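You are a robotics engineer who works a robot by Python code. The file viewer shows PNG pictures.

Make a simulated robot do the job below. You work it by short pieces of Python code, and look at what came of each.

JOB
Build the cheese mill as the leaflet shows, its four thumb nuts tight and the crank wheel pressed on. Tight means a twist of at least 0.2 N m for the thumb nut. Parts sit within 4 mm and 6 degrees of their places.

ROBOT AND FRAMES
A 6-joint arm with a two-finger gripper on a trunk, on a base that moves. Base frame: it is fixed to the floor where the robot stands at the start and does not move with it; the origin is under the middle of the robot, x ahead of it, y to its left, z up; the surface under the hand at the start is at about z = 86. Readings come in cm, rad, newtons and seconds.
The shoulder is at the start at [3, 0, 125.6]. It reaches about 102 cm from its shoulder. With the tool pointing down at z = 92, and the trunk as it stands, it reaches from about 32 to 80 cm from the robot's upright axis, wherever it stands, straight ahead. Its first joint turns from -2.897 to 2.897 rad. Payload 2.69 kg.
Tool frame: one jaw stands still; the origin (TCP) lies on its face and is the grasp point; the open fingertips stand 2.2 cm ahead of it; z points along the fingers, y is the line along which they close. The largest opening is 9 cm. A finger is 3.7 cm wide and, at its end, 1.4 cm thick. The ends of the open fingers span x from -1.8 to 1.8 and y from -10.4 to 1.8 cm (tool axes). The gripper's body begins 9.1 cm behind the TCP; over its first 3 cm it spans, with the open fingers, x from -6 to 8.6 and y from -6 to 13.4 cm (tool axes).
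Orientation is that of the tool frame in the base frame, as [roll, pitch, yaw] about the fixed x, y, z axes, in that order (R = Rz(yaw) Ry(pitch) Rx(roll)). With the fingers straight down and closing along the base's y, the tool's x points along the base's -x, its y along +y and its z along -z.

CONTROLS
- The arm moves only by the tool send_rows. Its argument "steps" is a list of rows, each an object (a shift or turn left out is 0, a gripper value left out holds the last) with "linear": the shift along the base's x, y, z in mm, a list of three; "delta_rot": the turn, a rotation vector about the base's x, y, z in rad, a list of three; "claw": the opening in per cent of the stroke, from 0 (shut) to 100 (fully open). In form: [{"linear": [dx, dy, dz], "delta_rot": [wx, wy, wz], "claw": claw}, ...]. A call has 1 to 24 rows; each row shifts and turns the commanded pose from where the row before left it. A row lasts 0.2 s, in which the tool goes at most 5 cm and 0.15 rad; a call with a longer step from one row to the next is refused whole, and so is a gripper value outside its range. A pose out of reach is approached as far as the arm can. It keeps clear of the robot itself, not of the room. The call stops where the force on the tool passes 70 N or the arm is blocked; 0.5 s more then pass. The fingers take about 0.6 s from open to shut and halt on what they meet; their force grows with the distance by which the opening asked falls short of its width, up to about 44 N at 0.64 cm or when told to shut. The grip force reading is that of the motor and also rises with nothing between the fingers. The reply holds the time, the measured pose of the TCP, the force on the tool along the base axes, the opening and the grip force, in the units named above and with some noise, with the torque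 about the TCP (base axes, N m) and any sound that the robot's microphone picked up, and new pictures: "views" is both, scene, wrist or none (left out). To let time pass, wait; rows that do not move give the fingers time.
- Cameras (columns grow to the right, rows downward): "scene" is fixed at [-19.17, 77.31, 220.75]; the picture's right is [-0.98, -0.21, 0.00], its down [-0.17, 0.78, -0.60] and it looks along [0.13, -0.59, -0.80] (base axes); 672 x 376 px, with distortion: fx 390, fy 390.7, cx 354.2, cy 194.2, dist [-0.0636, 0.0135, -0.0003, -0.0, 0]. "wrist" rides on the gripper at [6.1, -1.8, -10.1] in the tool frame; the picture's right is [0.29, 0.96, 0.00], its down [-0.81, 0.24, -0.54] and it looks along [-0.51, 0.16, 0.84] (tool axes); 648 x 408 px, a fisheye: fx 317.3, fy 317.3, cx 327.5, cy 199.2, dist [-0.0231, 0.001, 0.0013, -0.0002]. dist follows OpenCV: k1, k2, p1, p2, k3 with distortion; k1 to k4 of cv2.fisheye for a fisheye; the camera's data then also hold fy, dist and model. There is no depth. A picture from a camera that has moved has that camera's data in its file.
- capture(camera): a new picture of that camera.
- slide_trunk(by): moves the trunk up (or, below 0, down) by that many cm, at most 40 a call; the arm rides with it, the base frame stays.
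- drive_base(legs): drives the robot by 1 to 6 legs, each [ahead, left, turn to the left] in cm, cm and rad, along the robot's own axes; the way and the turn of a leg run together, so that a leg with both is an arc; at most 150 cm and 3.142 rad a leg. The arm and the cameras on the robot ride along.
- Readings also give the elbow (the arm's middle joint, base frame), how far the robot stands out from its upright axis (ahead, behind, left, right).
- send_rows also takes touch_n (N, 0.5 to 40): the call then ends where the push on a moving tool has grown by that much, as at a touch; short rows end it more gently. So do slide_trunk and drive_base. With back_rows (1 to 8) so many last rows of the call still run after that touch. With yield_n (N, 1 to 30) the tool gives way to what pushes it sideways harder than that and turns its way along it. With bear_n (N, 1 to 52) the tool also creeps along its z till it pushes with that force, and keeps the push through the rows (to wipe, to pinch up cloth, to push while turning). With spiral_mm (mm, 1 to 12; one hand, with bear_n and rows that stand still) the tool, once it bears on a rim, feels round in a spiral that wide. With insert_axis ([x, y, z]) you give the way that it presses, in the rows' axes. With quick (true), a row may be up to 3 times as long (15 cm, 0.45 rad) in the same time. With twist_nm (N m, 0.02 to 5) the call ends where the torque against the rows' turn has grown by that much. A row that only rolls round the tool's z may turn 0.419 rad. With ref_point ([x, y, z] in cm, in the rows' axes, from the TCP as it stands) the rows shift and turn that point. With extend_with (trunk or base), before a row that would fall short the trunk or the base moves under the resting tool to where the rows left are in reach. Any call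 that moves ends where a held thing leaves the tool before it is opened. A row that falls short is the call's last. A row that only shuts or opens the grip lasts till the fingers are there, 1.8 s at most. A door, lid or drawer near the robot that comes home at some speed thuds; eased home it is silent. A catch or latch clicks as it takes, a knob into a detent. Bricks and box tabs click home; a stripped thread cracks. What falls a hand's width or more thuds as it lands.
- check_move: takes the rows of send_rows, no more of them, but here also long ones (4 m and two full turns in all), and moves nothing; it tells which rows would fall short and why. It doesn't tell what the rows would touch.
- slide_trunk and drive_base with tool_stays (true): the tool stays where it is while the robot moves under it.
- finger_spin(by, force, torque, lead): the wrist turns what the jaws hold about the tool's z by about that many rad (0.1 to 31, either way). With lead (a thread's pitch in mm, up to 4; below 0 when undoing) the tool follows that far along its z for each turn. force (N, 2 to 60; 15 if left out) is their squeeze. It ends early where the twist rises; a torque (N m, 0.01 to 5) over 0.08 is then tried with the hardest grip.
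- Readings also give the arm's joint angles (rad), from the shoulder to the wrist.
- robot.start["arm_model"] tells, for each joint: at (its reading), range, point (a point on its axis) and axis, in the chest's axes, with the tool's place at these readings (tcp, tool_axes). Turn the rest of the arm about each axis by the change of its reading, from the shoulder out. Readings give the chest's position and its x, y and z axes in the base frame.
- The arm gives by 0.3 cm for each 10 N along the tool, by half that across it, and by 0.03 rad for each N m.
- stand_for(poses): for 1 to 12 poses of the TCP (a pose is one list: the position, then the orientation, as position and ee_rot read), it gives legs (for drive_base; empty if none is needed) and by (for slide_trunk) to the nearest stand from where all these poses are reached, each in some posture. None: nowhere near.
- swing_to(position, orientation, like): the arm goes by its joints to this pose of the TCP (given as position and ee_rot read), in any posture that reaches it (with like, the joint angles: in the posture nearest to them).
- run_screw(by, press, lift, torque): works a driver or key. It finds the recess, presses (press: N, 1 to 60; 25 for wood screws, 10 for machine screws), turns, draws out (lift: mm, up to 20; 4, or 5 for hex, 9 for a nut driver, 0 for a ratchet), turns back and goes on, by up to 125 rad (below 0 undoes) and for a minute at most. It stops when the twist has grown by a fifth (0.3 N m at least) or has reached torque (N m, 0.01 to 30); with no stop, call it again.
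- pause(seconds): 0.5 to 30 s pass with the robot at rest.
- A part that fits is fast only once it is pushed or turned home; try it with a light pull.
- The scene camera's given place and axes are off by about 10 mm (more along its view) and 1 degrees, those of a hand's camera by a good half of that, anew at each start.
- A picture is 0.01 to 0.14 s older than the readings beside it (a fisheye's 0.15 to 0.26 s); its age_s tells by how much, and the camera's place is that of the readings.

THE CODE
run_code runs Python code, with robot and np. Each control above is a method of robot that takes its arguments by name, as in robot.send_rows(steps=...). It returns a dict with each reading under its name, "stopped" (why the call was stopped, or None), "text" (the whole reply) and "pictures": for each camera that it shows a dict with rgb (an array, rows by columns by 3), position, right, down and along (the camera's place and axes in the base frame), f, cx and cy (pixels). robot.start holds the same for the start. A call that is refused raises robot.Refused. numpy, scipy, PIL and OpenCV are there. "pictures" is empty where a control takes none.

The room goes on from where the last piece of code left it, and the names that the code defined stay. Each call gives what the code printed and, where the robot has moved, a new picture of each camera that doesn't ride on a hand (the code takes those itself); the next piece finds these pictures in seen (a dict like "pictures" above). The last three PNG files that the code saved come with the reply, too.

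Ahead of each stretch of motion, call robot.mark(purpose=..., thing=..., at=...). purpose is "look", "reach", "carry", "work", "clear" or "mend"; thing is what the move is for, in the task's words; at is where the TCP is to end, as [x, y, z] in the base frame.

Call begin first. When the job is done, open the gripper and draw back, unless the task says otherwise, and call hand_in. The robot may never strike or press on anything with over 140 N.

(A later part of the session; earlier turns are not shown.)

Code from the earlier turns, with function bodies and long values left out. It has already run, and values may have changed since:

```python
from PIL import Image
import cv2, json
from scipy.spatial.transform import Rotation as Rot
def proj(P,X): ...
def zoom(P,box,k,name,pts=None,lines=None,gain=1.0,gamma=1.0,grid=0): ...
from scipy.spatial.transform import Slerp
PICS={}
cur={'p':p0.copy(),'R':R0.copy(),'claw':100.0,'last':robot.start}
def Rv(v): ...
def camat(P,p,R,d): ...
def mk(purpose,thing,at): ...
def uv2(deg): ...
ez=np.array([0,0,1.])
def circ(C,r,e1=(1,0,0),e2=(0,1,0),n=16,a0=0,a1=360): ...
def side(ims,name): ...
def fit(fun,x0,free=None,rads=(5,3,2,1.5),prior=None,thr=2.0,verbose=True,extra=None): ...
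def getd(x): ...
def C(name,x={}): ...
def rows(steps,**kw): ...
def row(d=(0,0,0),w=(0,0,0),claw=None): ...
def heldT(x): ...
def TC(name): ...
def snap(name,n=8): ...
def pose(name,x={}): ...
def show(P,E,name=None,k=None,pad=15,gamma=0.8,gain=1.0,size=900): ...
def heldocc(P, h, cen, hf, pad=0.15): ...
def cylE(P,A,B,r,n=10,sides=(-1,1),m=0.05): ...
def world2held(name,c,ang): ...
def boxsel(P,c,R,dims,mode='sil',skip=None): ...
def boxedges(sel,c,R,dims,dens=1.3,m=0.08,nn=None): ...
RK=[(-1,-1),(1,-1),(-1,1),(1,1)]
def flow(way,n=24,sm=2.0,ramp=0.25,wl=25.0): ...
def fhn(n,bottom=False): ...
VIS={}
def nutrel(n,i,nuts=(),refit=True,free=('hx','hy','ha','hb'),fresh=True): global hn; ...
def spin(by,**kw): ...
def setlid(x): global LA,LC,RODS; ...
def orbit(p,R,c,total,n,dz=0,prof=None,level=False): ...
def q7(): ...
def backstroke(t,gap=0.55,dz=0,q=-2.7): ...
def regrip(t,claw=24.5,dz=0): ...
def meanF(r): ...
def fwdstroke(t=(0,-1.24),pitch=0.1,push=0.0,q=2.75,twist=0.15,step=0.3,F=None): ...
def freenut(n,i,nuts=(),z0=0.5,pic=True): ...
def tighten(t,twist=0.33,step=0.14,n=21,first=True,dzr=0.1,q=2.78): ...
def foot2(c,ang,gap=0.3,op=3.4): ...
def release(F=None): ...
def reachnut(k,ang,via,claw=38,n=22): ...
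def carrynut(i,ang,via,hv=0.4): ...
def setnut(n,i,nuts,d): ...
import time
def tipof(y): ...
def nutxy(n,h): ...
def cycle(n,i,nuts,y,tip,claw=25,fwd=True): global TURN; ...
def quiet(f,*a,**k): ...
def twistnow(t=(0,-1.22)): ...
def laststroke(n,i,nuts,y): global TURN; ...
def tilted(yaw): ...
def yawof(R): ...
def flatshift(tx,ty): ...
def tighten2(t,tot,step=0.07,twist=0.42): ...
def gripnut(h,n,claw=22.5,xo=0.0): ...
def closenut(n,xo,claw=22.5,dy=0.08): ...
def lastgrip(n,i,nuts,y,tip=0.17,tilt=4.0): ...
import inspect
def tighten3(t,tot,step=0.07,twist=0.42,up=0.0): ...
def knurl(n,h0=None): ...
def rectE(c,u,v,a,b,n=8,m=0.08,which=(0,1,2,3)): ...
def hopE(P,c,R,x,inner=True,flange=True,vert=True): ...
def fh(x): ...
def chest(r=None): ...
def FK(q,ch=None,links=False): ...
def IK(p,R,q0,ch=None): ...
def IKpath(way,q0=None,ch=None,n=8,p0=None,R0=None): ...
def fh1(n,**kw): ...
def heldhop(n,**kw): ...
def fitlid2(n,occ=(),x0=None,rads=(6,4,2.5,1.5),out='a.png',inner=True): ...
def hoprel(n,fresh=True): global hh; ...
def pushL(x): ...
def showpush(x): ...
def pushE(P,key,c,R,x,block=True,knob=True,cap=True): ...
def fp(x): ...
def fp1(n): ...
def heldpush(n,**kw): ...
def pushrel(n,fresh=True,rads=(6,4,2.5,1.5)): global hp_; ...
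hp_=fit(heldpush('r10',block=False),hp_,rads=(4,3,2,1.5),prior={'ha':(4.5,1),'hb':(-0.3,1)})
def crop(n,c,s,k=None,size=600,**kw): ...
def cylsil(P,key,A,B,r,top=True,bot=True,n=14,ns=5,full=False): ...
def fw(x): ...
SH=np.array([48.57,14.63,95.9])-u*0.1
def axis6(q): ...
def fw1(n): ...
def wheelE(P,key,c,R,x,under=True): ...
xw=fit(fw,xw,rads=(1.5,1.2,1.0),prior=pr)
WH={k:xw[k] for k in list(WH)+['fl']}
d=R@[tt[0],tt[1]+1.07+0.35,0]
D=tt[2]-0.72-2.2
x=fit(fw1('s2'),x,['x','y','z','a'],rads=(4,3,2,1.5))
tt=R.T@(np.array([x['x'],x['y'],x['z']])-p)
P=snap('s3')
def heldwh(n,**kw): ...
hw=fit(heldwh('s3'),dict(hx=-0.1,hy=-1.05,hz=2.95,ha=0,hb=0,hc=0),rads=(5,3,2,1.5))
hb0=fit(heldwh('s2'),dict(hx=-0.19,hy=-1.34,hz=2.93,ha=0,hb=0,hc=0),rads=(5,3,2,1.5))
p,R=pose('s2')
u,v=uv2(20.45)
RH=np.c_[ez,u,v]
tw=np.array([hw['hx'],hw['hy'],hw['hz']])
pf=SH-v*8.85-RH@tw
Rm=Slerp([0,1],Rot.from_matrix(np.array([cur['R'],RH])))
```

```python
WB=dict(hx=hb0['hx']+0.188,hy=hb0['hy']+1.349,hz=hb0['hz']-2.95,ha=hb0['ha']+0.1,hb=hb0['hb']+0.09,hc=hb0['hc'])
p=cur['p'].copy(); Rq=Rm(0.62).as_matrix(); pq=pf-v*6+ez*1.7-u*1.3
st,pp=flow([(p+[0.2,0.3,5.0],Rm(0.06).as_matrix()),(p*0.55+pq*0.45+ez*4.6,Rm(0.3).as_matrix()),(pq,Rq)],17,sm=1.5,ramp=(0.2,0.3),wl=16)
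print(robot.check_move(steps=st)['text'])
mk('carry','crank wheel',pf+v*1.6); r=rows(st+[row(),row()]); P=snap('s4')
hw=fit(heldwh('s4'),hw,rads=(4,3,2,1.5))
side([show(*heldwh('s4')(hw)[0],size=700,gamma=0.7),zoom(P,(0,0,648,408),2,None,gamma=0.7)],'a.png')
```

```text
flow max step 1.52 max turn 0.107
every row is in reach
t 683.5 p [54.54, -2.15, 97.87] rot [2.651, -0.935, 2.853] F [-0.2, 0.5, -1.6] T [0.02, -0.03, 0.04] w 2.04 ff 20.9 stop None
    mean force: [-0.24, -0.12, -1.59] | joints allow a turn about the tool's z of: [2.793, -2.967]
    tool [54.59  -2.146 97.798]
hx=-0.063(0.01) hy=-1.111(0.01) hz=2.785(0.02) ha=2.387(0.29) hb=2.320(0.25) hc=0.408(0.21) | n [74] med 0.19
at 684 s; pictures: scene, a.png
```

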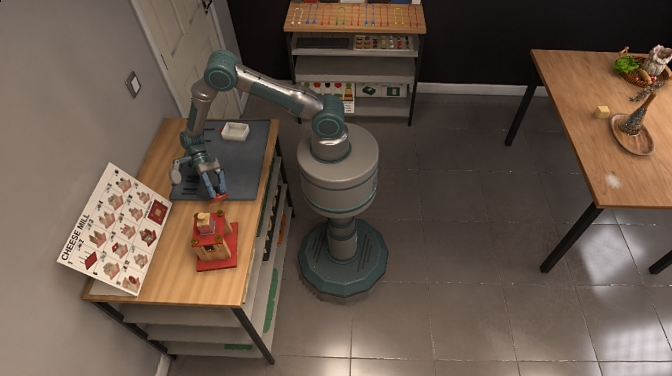

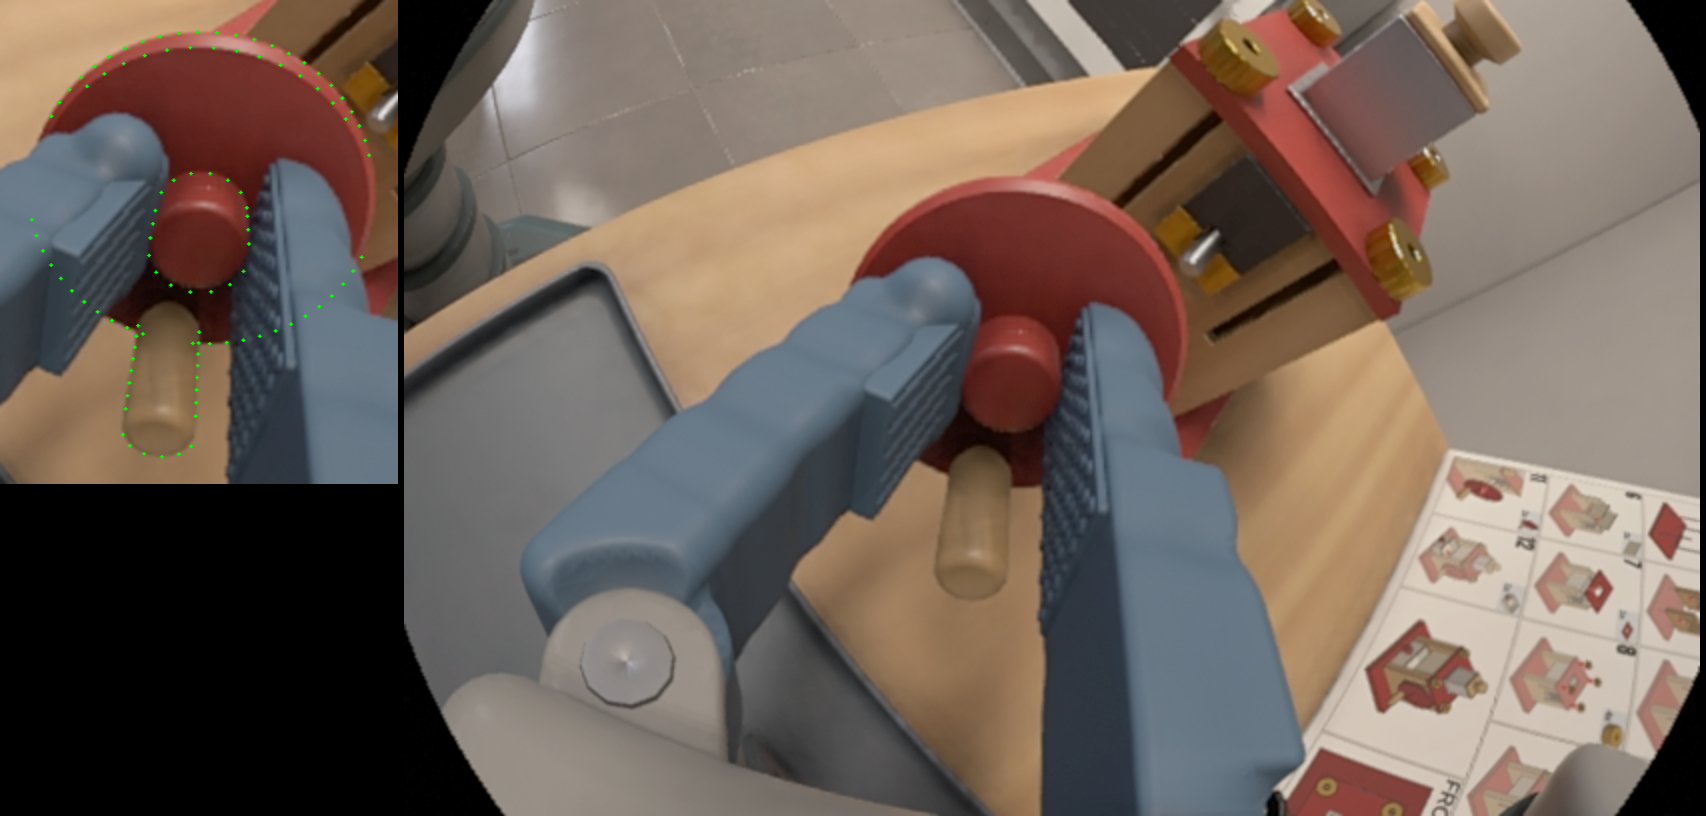

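```python
def edges_(n,box):
    return zoom(TC(n),box,5,None,gamma=0.6)
box=(215,80,400,310); A=edges_('s3',box); B=edges_('s4',box)
side([A,B,(A//2+B//2)],'b.png')
def lidfull(P,key,c,ang,wall=True):
    u,v=uv2(ang); R=np.c_[u,v,ez]; cc=c-ez*0.365; dims=(11.01,13.6,0.73)
    if (key,'l') not in VIS: VIS[key,'l']=[e for e in boxsel(P,cc,R,dims,'all') if e[0]!=2]
    E=boxedges(VIS[key,'l'],cc,R,dims,nn=(22,22,0),m=0.04)
    P['occ']=list(P.get('occ') or [])+[(c+u*RK[i][0]*4.19+v*RK[i][1]*5.49+ez*0.62,R,(1.3,1.3,0.65)) for i in range(4)]+[(c+ez*3,R,(2.3,2.7,3.0))]
    return E
def shaftE(P,key,c,ang,x):
    u,v=uv2(ang); T=c+u*x['su']+v*x['sv']+ez*x['sz']; ax=v+u*x['sa']*0.01+ez*x['sb']*0.01
    d=P['position']-T; az=VIS.setdefault((key,'s'),np.degrees(np.arctan2(d[2],d@u))); front=VIS.setdefault((key,'f'),d@v<0)
    E=cylE(P,T+ax*0.2,T+ax*1.55,x['sr'],8,m=0.0)
    E.append(circ(T+ax*0.03,x['sr']-0.05,u,ez,6,az+180-55,az+180+55) if front else circ(T+ax*0.03,x['sr']-0.05,u,ez,6,az-55,az+55))
    return E
names=('s4','r8','r9','r10','q11c','m3','m22')
def fs(x):
    o=[]
    for n in names:
        P=C(n); P['occ']=None; c=np.array([x[n+'lx'],x[n+'ly'],x[n+'lz']]); a=x[n+'la']
        if n in('r8','r9','r10'): P['occ']=[heldocc(P,hp_,(0,0,-2.0),(2.6,2.2,4.0),0.1)]
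        if n=='s4': P['occ']=[heldocc(P,hw,(0,0,0.35),(3.9,3.9,0.35),0.0)][:0]
        o.append((P,lidfull(P,('L',n),c,a)+shaftE(P,('S',n),c,a,x)))
    return o
x0=dict(su=-0.1,sv=-8.85,sz=-4.05,sr=0.36,sa=0,sb=0); pr={'sa':(0,0.5),'sb':(0,0.5)}
for n in names: x0.update({n+'lx':48.57,n+'ly':14.63,n+'lz':99.92,n+'la':20.4}); pr[n+'lz']=(99.92,0.12)
xs=fit(fs,x0,[k for k in x0 if k[:2] not in('su','sv','sz','sr','sa','sb')],rads=(5,3,2),prior=pr)
xs=fit(fs,xs,rads=(3,2,1.5),prior=pr)
S=fs(xs); show(*S[0],name='a.png',size=1100,gamma=0.7); side([show(P,E[-3:],size=300,gamma=0.7,pad=8) for P,E in S],'c.png')
```

```text
s4lx=48.476(0.01) s4ly=14.255(0.05) s4lz=100.068(0.02) s4la=20.078(0.11) r8lx=48.556(0.01) r8ly=14.606(0.01) r8lz=99.867(0.03) r8la=20.304(0.14) r9lx=48.643(0.01) r9ly=14.728(0.01) r9lz=99.784(0.04) r9la=19.361(0.12) r10lx=48.547(0.01) r10ly=14.773(0.01) r10lz=99.892(0.02) r10la=20.370(0.10) q11clx=48.627(0.01) q11cly=14.639(0.01) q11clz=99.899(0.02) q11cla=19.481(0.08) m3lx=48.554(0.01) m3ly=14.526(0.01) m3lz=99.585(0.03) m3la=21.274(0.09) m22lx=48.426(0.01) m22ly=14.675(0.01) m22lz=99.907(0.01) m22la=20.712(0.06) | n [78, 62, 55, 69, 38, 63, 70] med 0.2
su=-0.091(0.01) sv=-8.809(0.01) sz=-3.933(0.03) sr=0.179(0.00) sa=0.222(0.41) sb=-0.010(0.50) s4lx=48.510(0.01) s4ly=14.346(0.06) s4lz=100.036(0.03) s4la=20.754(0.11) r8lx=48.559(0.01) r8ly=14.602(0.01) r8lz=99.876(0.03) r8la=20.473(0.10) r9lx=48.647(0.01) r9ly=14.740(0.01) r9lz=99.814(0.04) r9la=20.293(0.10) r10lx=48.546(0.01) r10ly=14.773(0.01) r10lz=99.891(0.02) r10la=20.324(0.08) q11clx=48.662(0.01) q11cly=14.669(0.00) q11clz=99.910(0.02) q11cla=20.189(0.07) m3lx=48.486(0.01) m3ly=14.475(0.01) m3lz=99.822(0.03) m3la=20.629(0.08) m22lx=48.423(0.00) m22ly=14.674(0.01) m22lz=99.907(0.01) m22la=20.631(0.05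) | n [71, 59, 60, 76, 45, 59, 85] med 0.14
at 684 s; pictures: a.png, c.png
```

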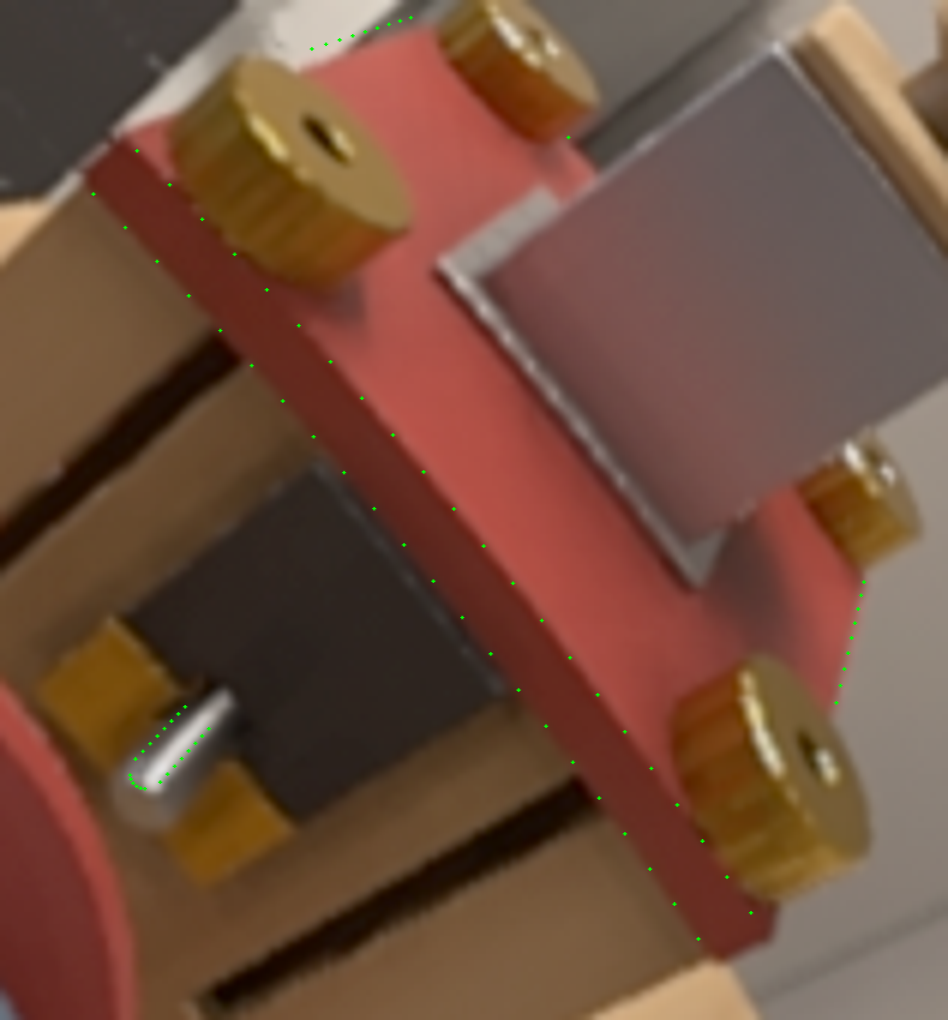

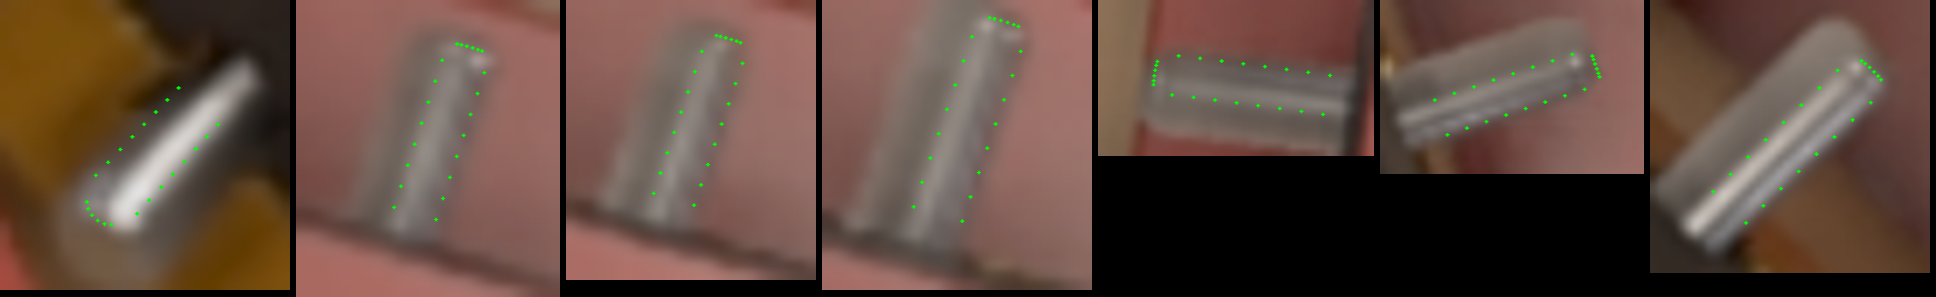

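```python
def chroma(P):
    Q=dict(P); s=P['sm']; g=(s[...,0]-s[...,2])/(s.sum(2)/3+15)*150; Q['sm']=np.stack([g]*3,-1); return Q
def nutsE(P,key,c,ang,which=(0,1,2,3)):
    u,v=uv2(ang); E=[]
    for i in which:
        b=c+u*RK[i][0]*4.19+v*RK[i][1]*5.49; E+=cylsil(P,(key,'n',i),b,b+ez*1.17,1.235,n=7,ns=3)
    return E
def lidpose(n,occ=(),x0=None,nuts=(),rads=(5,3,2,1.5),out='a.png',pz=0.12):
    def f(x):
        P=C(n); P['occ']=list(occ); c=np.array([x['x'],x['y'],x['z']]); o=[(P,lidfull(P,('L',n),c,x['a']))]
        if nuts: Q=dict(P); Q['occ']=list(occ); o.append((Q,nutsE(Q,('L',n),c,x['a'],nuts)))
        return o
    x=fit(f,x0 or dict(x=48.57,y=14.63,z=99.92,a=20.4),rads=rads,prior={'z':(99.92,pz),'a':(20.4,0.4)})
    if out: S=f(x); side([show(P,E,size=800,gamma=0.7) for P,E in S],out)
    return x
LP={}
LP['s4']=lidpose('s4',nuts=(0,1),x0=dict(x=48.6,y=14.6,z=99.95,a=20.4),rads=(3,2,1.5))
for n in ('r8','r9','r10'): LP[n]=lidpose(n,[heldocc(C(n),hp_,(0,0,-2.0),(2.6,2.2,4.0),0.1)],out=None)
for n in ('q11c','m22'): LP[n]=lidpose(n,out=None)
names=('s4','r8','r9','r10','q11c','m22')
def fs(x):
    o=[]
    for n in names:
        P=chroma(C(n)); P['occ']=None; l=LP[n]; o.append((P,shaftE(P,('S',n),np.array([l['x'],l['y'],l['z']]),l['a'],x)))
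    return o
xs=fit(fs,dict(su=0.0,sv=-8.85,sz=-4.1,sr=0.37,sa=0,sb=0),rads=(3,2,1.5),prior={'sa':(0,0.5),'sb':(0,0.5)})
S=fs(xs); side([show(P,E,size=300,gamma=0.7,pad=8) for P,E in S],'c.png')
```

```text
x=48.558(0.01) y=14.658(0.03) z=99.913(0.01) a=21.060(0.11) | n [59, 39] med 0.22
x=48.559(0.01) y=14.600(0.01) z=99.872(0.03) a=20.356(0.14) | n [42] med 0.09
x=48.645(0.01) y=14.739(0.01) z=99.812(0.04) a=20.297(0.13) | n [42] med 0.13
x=48.544(0.01) y=14.773(0.01) z=99.889(0.02) a=20.291(0.10) | n [59] med 0.13
x=48.662(0.01) y=14.670(0.01) z=99.908(0.02) a=20.219(0.15) | n [23] med 0.05
x=48.426(0.01) y=14.675(0.01) z=99.907(0.01) a=20.692(0.06) | n [65] med 0.11
su=0.100(0.01) sv=-8.869(0.01) sz=-4.092(0.02) sr=0.388(0.00) sa=-0.029(0.44) sb=0.007(0.50) | n [4, 18, 16, 15, 22, 22] med 0.18
at 684 s; pictures: a.png, c.png
```

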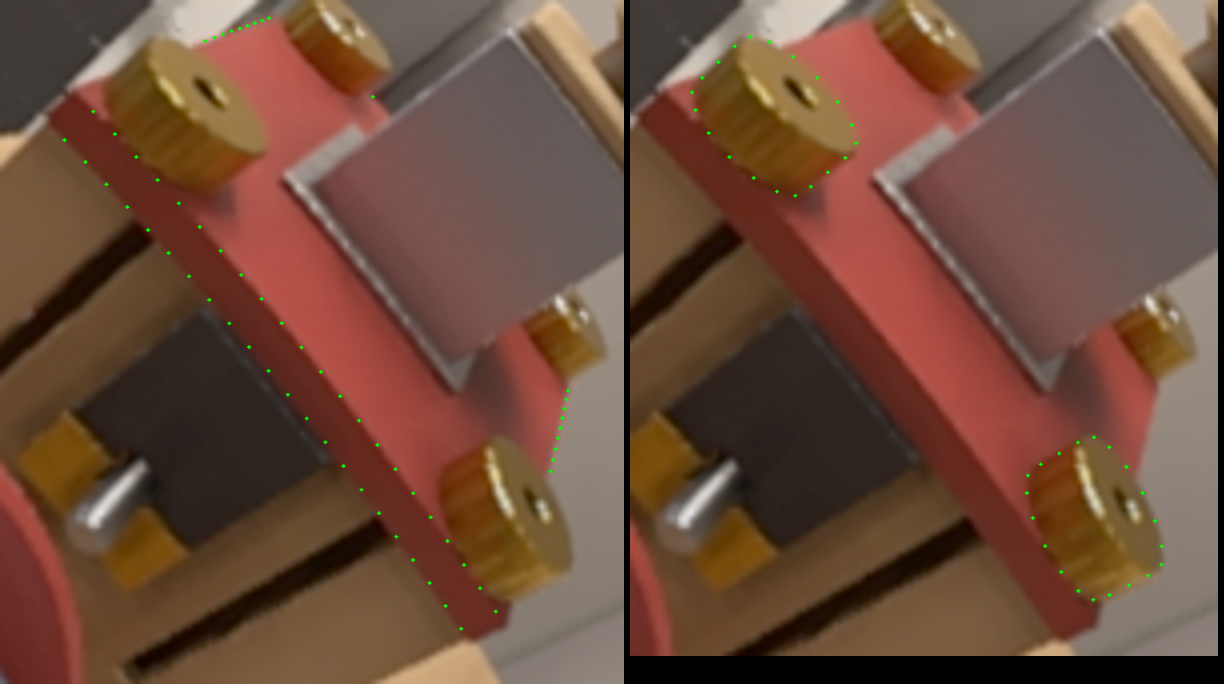

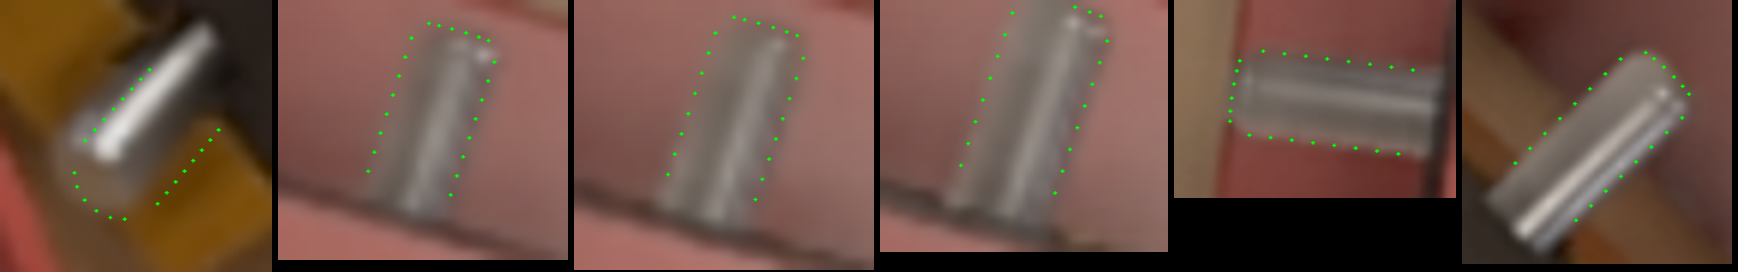

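```python
T0=np.mean([np.array([l['x'],l['y'],l['z']])+uv2(l['a'])[0]*xs['su']+uv2(l['a'])[1]*xs['sv']+ez*xs['sz'] for n,l in LP.items() if n!='s4'],0); print(T0)
def fs4(n):
    def f(x):
        P=chroma(C(n)); P['occ']=None; return [(P,shaftE(P,('S',n),T0,20.37,x))]
    return f
S=[]
for n,a,b in (('s4',-0.12,0.0),('s1',0,0),('s3',0,0)):
    x=fit(fs4(n),dict(su=a,sv=0,sz=b,sr=0.385,sa=0,sb=0),['su','sz'],rads=(2.5,1.5,1.2)); S.append(show(*fs4(n)(x)[0],size=500,gamma=0.7,pad=10))
side(S,'a.png')
P=C('s4'); u,v=uv2(20.37)
lines=[[T0+u*a+v*2.1+ez*b for a,b in ((-1.5,-1.2),(1.5,-1.2),(1.5,2.4),(-1.5,2.4),(-1.5,-1.2))]]
rect_=None
# rectified view of the wall's face
g=np.linspace(-6,6,900); U,Z=np.meshgrid(g,np.linspace(5.5,-3.5,675)); X=T0+U[...,None]*u+v*2.1+Z[...,None]*ez
uv=proj(P,X.reshape(-1,3)).reshape(675,900,2).astype(np.float32); im=cv2.remap(P['rgb'],uv[...,0],uv[...,1],cv2.INTER_CUBIC); im=(255*(im/255)**0.6).astype(np.uint8)
cv2.line(im,(450,0),(450,675),(0,255,0),1); cv2.line(im,(0,int(5.5*75)),(900,int(5.5*75)),(0,255,0),1); Image.fromarray(im).save('b.png')
```

```text
[51.748  6.412 95.786]
su=-0.114(0.01) sz=-0.115(0.02) | n [19] med 0.06
su=-0.024(0.02) sz=-0.119(0.01) | n [22] med 0.22
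su=-0.022(0.02) sz=-0.057(0.01) | n [20] med 0.11
at 684 s; pictures: a.png, b.png
```

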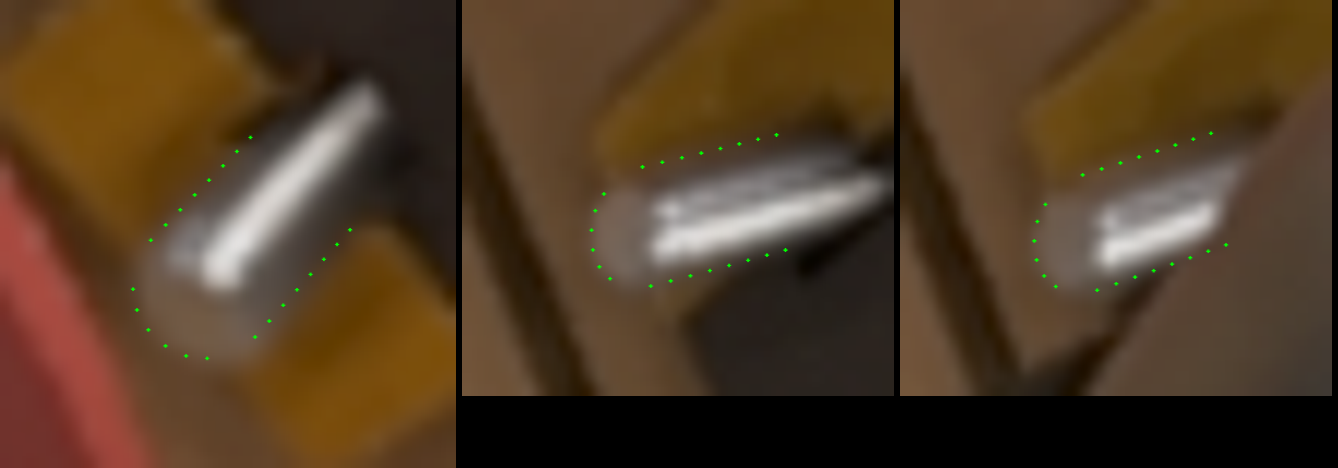

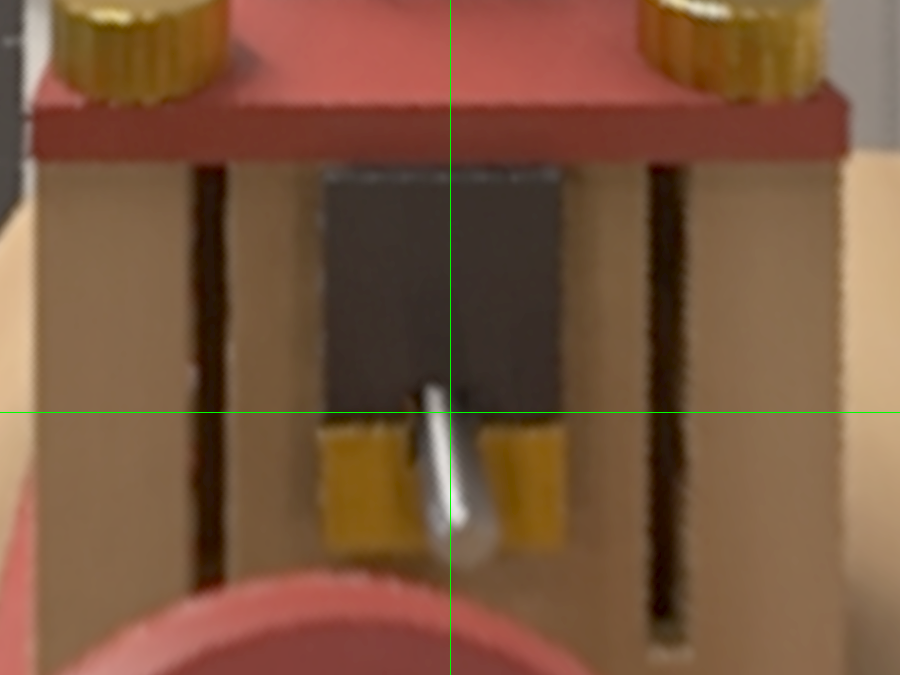

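```python
box=(215,80,400,310); A=edges_('s3',box); B=edges_('s4',box); side([A,B],'b.png')
def fhw(x):
    o=[]
    for n in ('s3','s4'):
        T=TC(n); T['occ']=None; t,Rh=heldT(x); o.append((T,wheelE(T,('hw',),t,Rh,x)))
    P=C('s1'); P['occ']=None; uu,vv=uv2(x['a']); o.append((P,wheelE(P,('wh','s1'),np.array([x['x'],x['y'],x['z']]),np.c_[uu,vv,ez],x)))
    P=C('s2'); P['occ']=None; o.append((P,wheelE(P,('wh','s2'),np.array([x['x2'],x['y2'],x['z2']]),np.c_[uu,vv,ez],x)))
    return o
x0=dict(WH,**hw); x0.update(x=49.516,y=-15.0,z=86.42,x2=49.52,y2=-14.965,z2=86.455,a=12.4,hz=2.93,ha=0.5,hb=0); 
x0['hz_']=WH['hz']
def wrap(f):
    return f
# the name hz is used by both: split it
def fhw(x):
    W=dict(x,hz=x['hubz']); o=[]
    for n in ('s3','s4'):
        T=TC(n); T['occ']=None; t,Rh=heldT(x); o.append((T,wheelE(T,('hw',),t,Rh,W)))
    uu,vv=uv2(x['a'])
    for n,s in (('s1',''),('s2','2')):
        P=C(n); P['occ']=None; o.append((P,wheelE(P,('wh',n),np.array([x['x'+s],x['y'+s],x['z'+s]]),np.c_[uu,vv,ez],W)))
    return o
x0['hubz']=WH['hz']; x0.pop('hz_')
xx=fit(fhw,x0,rads=(2.5,1.5,1.2),prior={'z':(86.38,0.05),'z2':(86.38,0.05),'dz':(87.05,0.05),'fl':(0.15,0.05)})
S=fhw(xx); side([show(P,E,size=900,gamma=0.6) for P,E in S[:2]],'a.png')
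```

```text
x=49.601(0.02) y=-14.982(0.01) R=4.183(0.01) dz=86.929(0.03) hr=1.069(0.01) hz=2.987(0.04) a=12.152(0.14) kd=2.875(0.07) kr=0.756(0.01) kz=91.394(0.07) fl=0.196(0.01) hx=-0.214(0.02) hy=-1.090(0.01) ha=1.684(0.21) hb=1.526(0.22) hc=1.247(0.31) z=86.362(0.04) x2=49.617(0.02) y2=-14.934(0.01) z2=86.398(0.03) hubz=88.550(0.03) | n [69, 76, 82, 77] med 0.19
at 684 s; pictures: b.png, a.png
```

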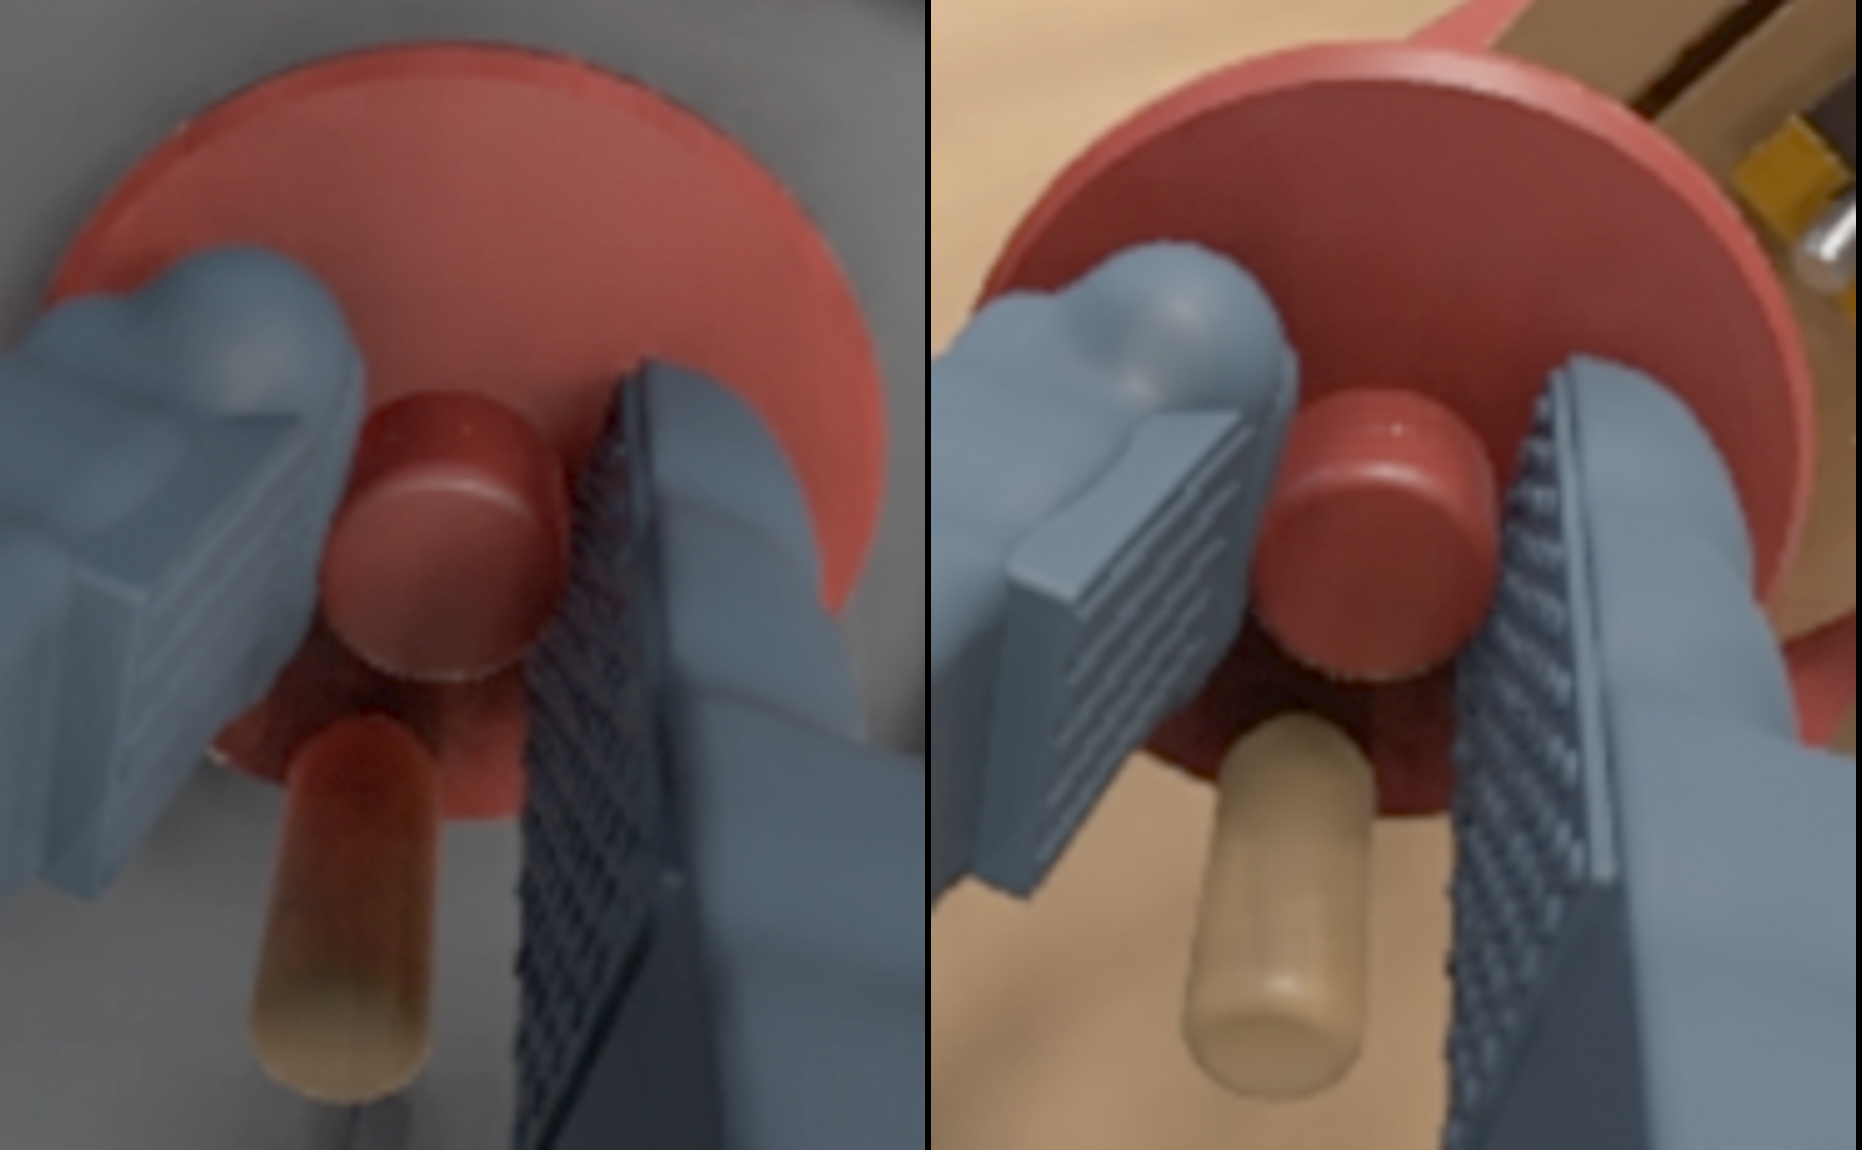

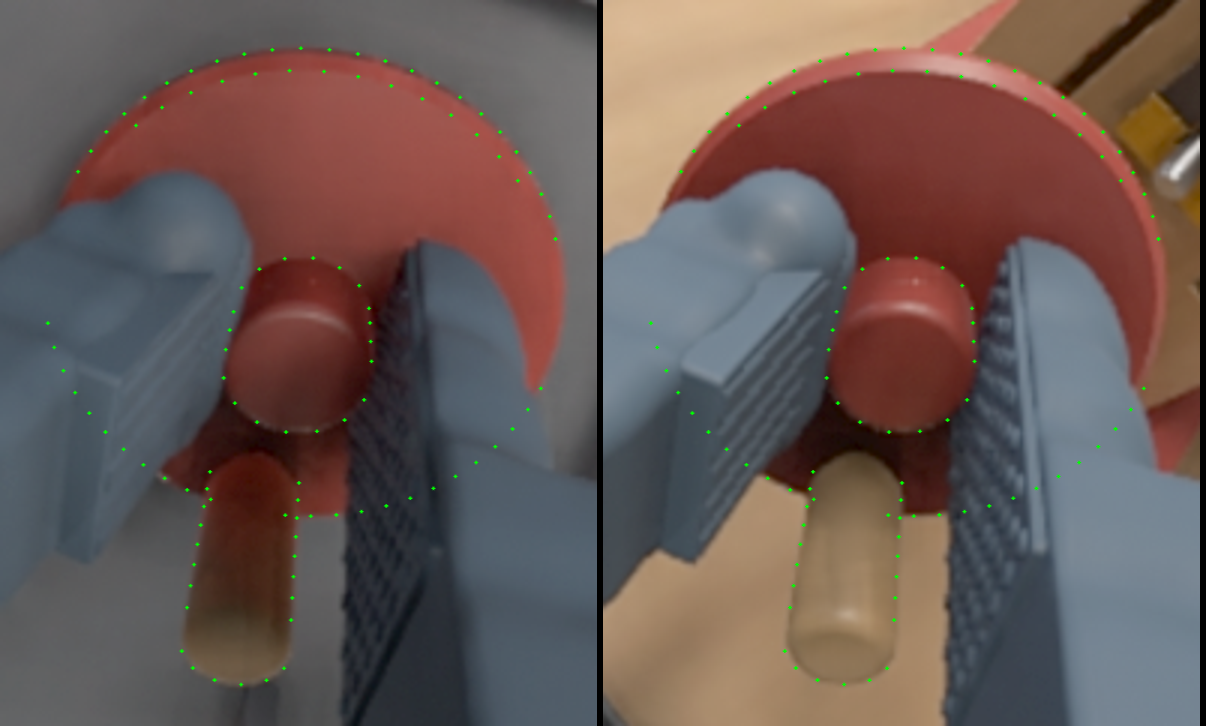

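```python
u,v=uv2(20.37); RH=np.c_[ez,u,v]; tw=np.array([-0.16,-1.08,2.95]); TS=T0-u*0.1-ez*0.11
ph=TS-v*0.9-RH@tw; p=cur['p'].copy(); Rm2=Slerp([0,1],Rot.from_matrix(np.array([cur['R'],RH])))
st,pp=flow([(p*0.3+ph*0.7+ez*0.2,Rm2(0.55).as_matrix()),(ph,RH)],13,sm=1.0,ramp=(0.25,0.4),wl=14)
def poses(st):
    p,R=cur['p'].copy(),cur['R'].copy(); o=[]
    for s in st: p=p+np.array(s['linear'])/10; R=Rv(np.array(s['delta_rot']))@R; o.append((p,R))
    return o
posts=np.array([[59.6,-10.6,90.2],[61.8,-10.2,90.2],[60.7,-10.9,90.2],[61.9,-20.8,90.2],[64,-20.3,90.2]])
for p_,R_ in poses(st):
    q=(posts-p_)@R_; db=np.linalg.norm(np.maximum(np.abs(q-[1.3,3.7,-11.3])-[7.3,9.7,2.2],0),axis=1); dc=np.where((q[:,2]<-12)&(q[:,2]>-29),np.hypot(q[:,0],q[:,1])-4.5,9)
    rim=p_+(R_@(tw[:,None]+np.array([4.2*np.cos(np.linspace(0,6.28,40)),4.2*np.sin(np.linspace(0,6.28,40)),np.zeros(40)]))).T
    print(np.round(p_,1),'body',db.min().round(1),'wrist',dc.min().round(1),'rim max v',((rim-TS)@v).max().round(1),'centre v',((p_+R_@tw-TS)@v).round(1))
print(robot.check_move(steps=st)['text'])
```

```text
flow max step 0.74 max turn 0.08
[54.6 -2.  97.7] body 6.2 wrist 9.0 rim max v -4.6 centre v -7.0
[54.5 -1.5 97.6] body 5.6 wrist 9.0 rim max v -4.1 centre v -6.4
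[54.4 -0.8 97.4] body 4.8 wrist 9.0 rim max v -3.6 centre v -5.6
[54.4 -0.1 97.2] body 4.1 wrist 9.0 rim max v -3.0 centre v -4.8
[54.3  0.6 96.9] body 3.6 wrist 9.0 rim max v -2.4 centre v -4.0
[54.2  1.2 96.7] body 3.2 wrist 8.1 rim max v -1.9 centre v -3.2
[54.2  1.7 96.5] body 2.6 wrist 4.5 rim max v -1.6 centre v -2.6
[54.1  2.1 96.3] body 1.9 wrist 3.6 rim max v -1.3 centre v -2.1
[54.1  2.5 96.2] body 1.2 wrist 2.7 rim max v -1.2 centre v -1.6
[54.   2.8 96. ] body 0.9 wrist 2.0 rim max v -1.0 centre v -1.3
[54.   3.  95.9] body 1.1 wrist 1.5 rim max v -0.9 centre v -1.0
[54.   3.1 95.8] body 1.3 wrist 1.2 rim max v -0.9 centre v -0.9
[54.   3.1 95.8] body 1.3 wrist 1.2 rim max v -0.9 centre v -0.9
every row is in reach
at 684 s; pictures: scene
```

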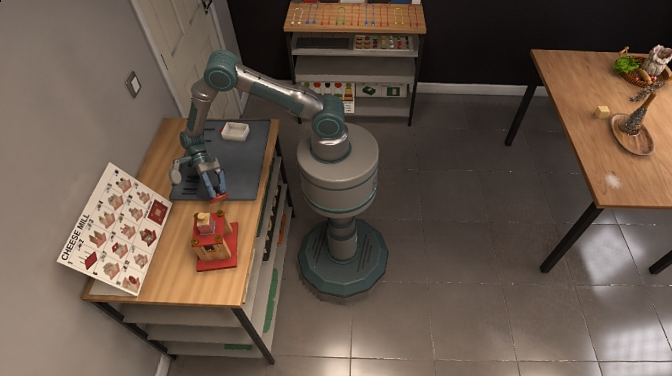

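```python
r=rows(st+[row(),row()],touch_n=6); P=snap('s5'); print(cur['p']-ph,np.degrees(Rot.from_matrix(cur['R']@RH.T).as_rotvec()),r['joint angles'])
zoom(P,(0,0,648,408),2,'b.png',gamma=0.7)
def wallview(n,name='a.png',T=None,zr=(6.5,-3.5)):
    T=TS if T is None else T
    P=C(n); U,Z=np.meshgrid(np.linspace(-7,7,1050),np.linspace(zr[0],zr[1],int((zr[0]-zr[1])*75))); X=T+U[...,None]*u+v*2.07+Z[...,None]*ez
    uv=proj(P,X.reshape(-1,3)).reshape(*U.shape,2).astype(np.float32); im=cv2.remap(P['rgb'],uv[...,0],uv[...,1],cv2.INTER_CUBIC); im=(255*(im/255)**0.6).astype(np.uint8)
    for a in (-5.505,0,5.505): cv2.line(im,(int((a+7)*75),0),(int((a+7)*75),im.shape[0]),(0,255,0),1)
    for b in (0,4.25,3.52): cv2.line(im,(0,int((zr[0]-b)*75)),(1050,int((zr[0]-b)*75)),(0,255,0),1)
    if name: Image.fromarray(im).save(name)
    return im
Image.fromarray(np.vstack([wallview('s4',None,zr=(6.5,-1)),wallview('s5',None,zr=(6.5,-1))])).save('a.png')
```

```text
t 687.1 p [53.78, 3.2, 95.73] rot [-0.576, -1.567, -0.639] F [-0.5, 0.1, -2.0] T [0.01, -0.03, -0.03] w 2.04 ff 20.9 stop None
    mean force: [-0.01, -0.36, -1.68] | joints allow a turn about the tool's z of: [2.793, -3.142]
    tool [53.829  3.159 95.702]
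[-0.178  0.015 -0.135] [0.119 0.151 0.028] [-0.237, 1.185, 0.0, 1.773, 1.457, 1.593, 0.178]
at 687 s; pictures: scene, b.png, a.png
```

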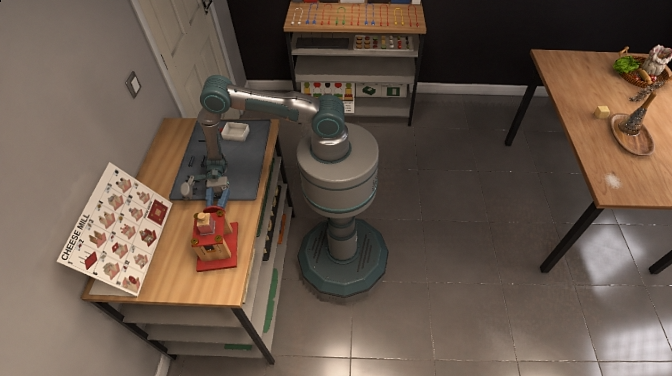

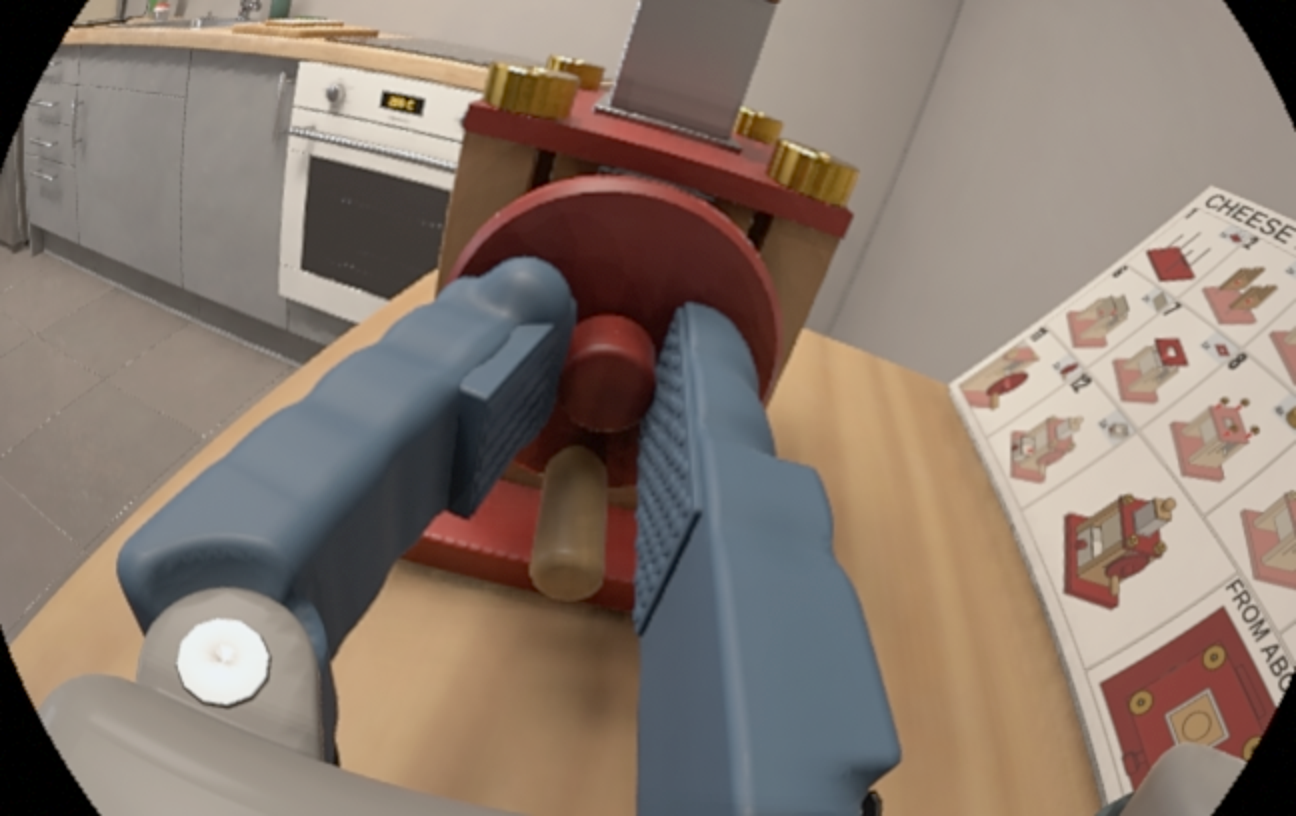

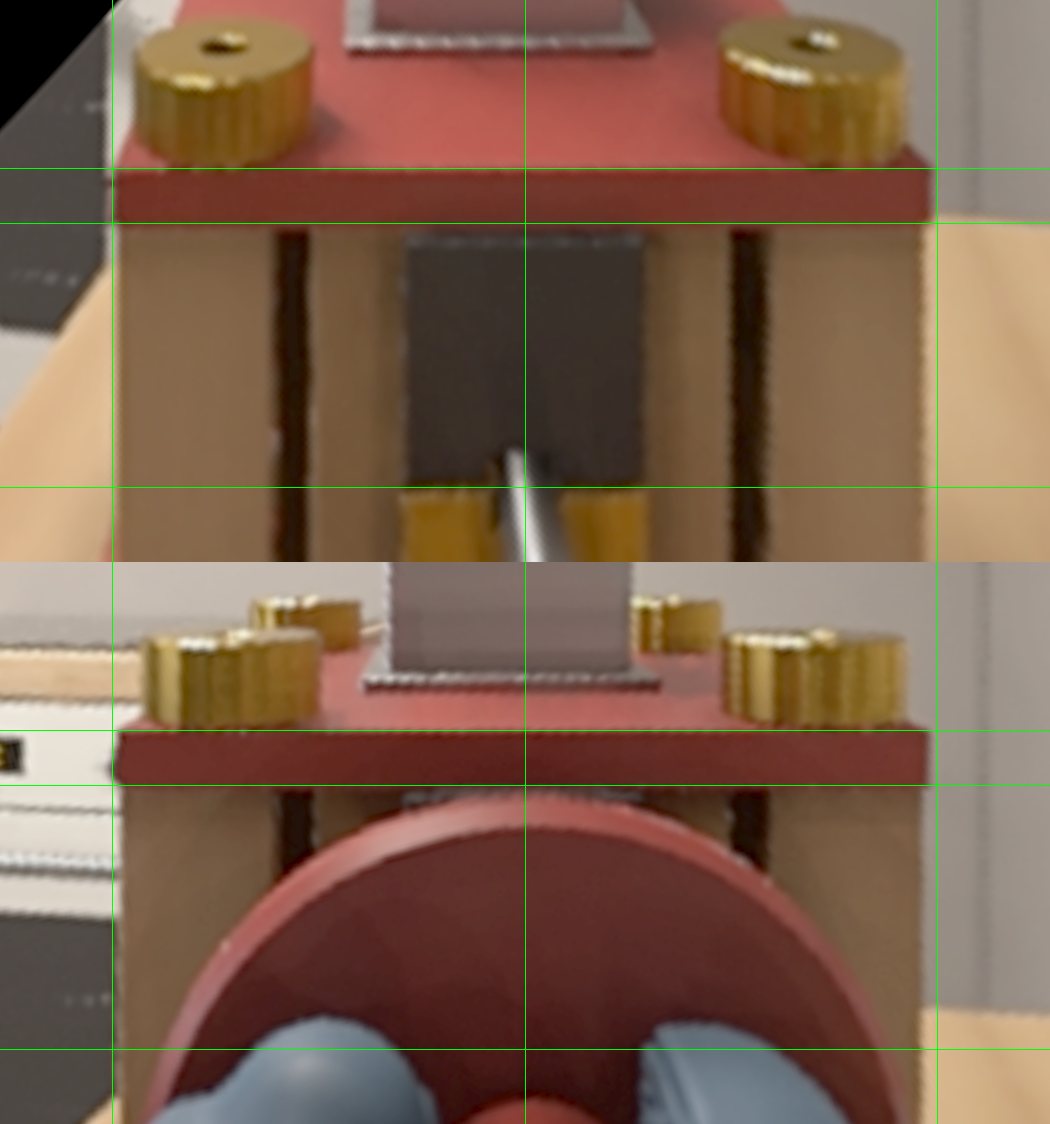

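```python
def wrel(n=None):
    p,R=pose(n) if n else (cur['p'],cur['R']); d=p+R@tw-TS; F=meanF(cur['last'])+[0,0,1.6]
    print('bore mouth - shaft tip u,v,z',np.round([d@u,d@v,d[2]],3),'F u,v,z',np.round([F@u,F@v,F[2]],1),'rot',np.degrees(Rot.from_matrix(R@RH.T).as_rotvec()).round(2)); return d
d=wrel('s5'); e=-(d-v*(d@v))*0.9
mk('work','crank wheel',ph+v*2.5)
r=rows([row(e*0.5+v*0.1),row(e*0.5+v*0.15),row(v*0.15),row(v*0.15)]+[row(v*0.13)]*10,touch_n=3.0); time.sleep(0.3); snap('s6'); d=wrel('s6'); wallview('s6',zr=(6.5,-1));
```

```text
bore mouth - shaft tip u,v,z [-0.163 -0.824 -0.124] F u,v,z [-0.1 -0.3 -0.1] rot [0.12 0.15 0.03]
t 690.3 p [53.33, 4.77, 95.95] rot [-0.451, -1.566, -0.764] F [-0.6, -0.1, -0.5] T [-0.01, -0.02, 0.01] w 2.04 ff 20.9 stop None
    joints allow a turn about the tool's z of: [2.793, -3.142]
    tool [53.323  4.807 95.885]
bore mouth - shaft tip u,v,z [-0.061  0.898  0.061] F u,v,z [-0.6  0.1  1.1] rot [ 0.21  0.11 -0.02]
at 690 s; pictures: scene, a.png
```

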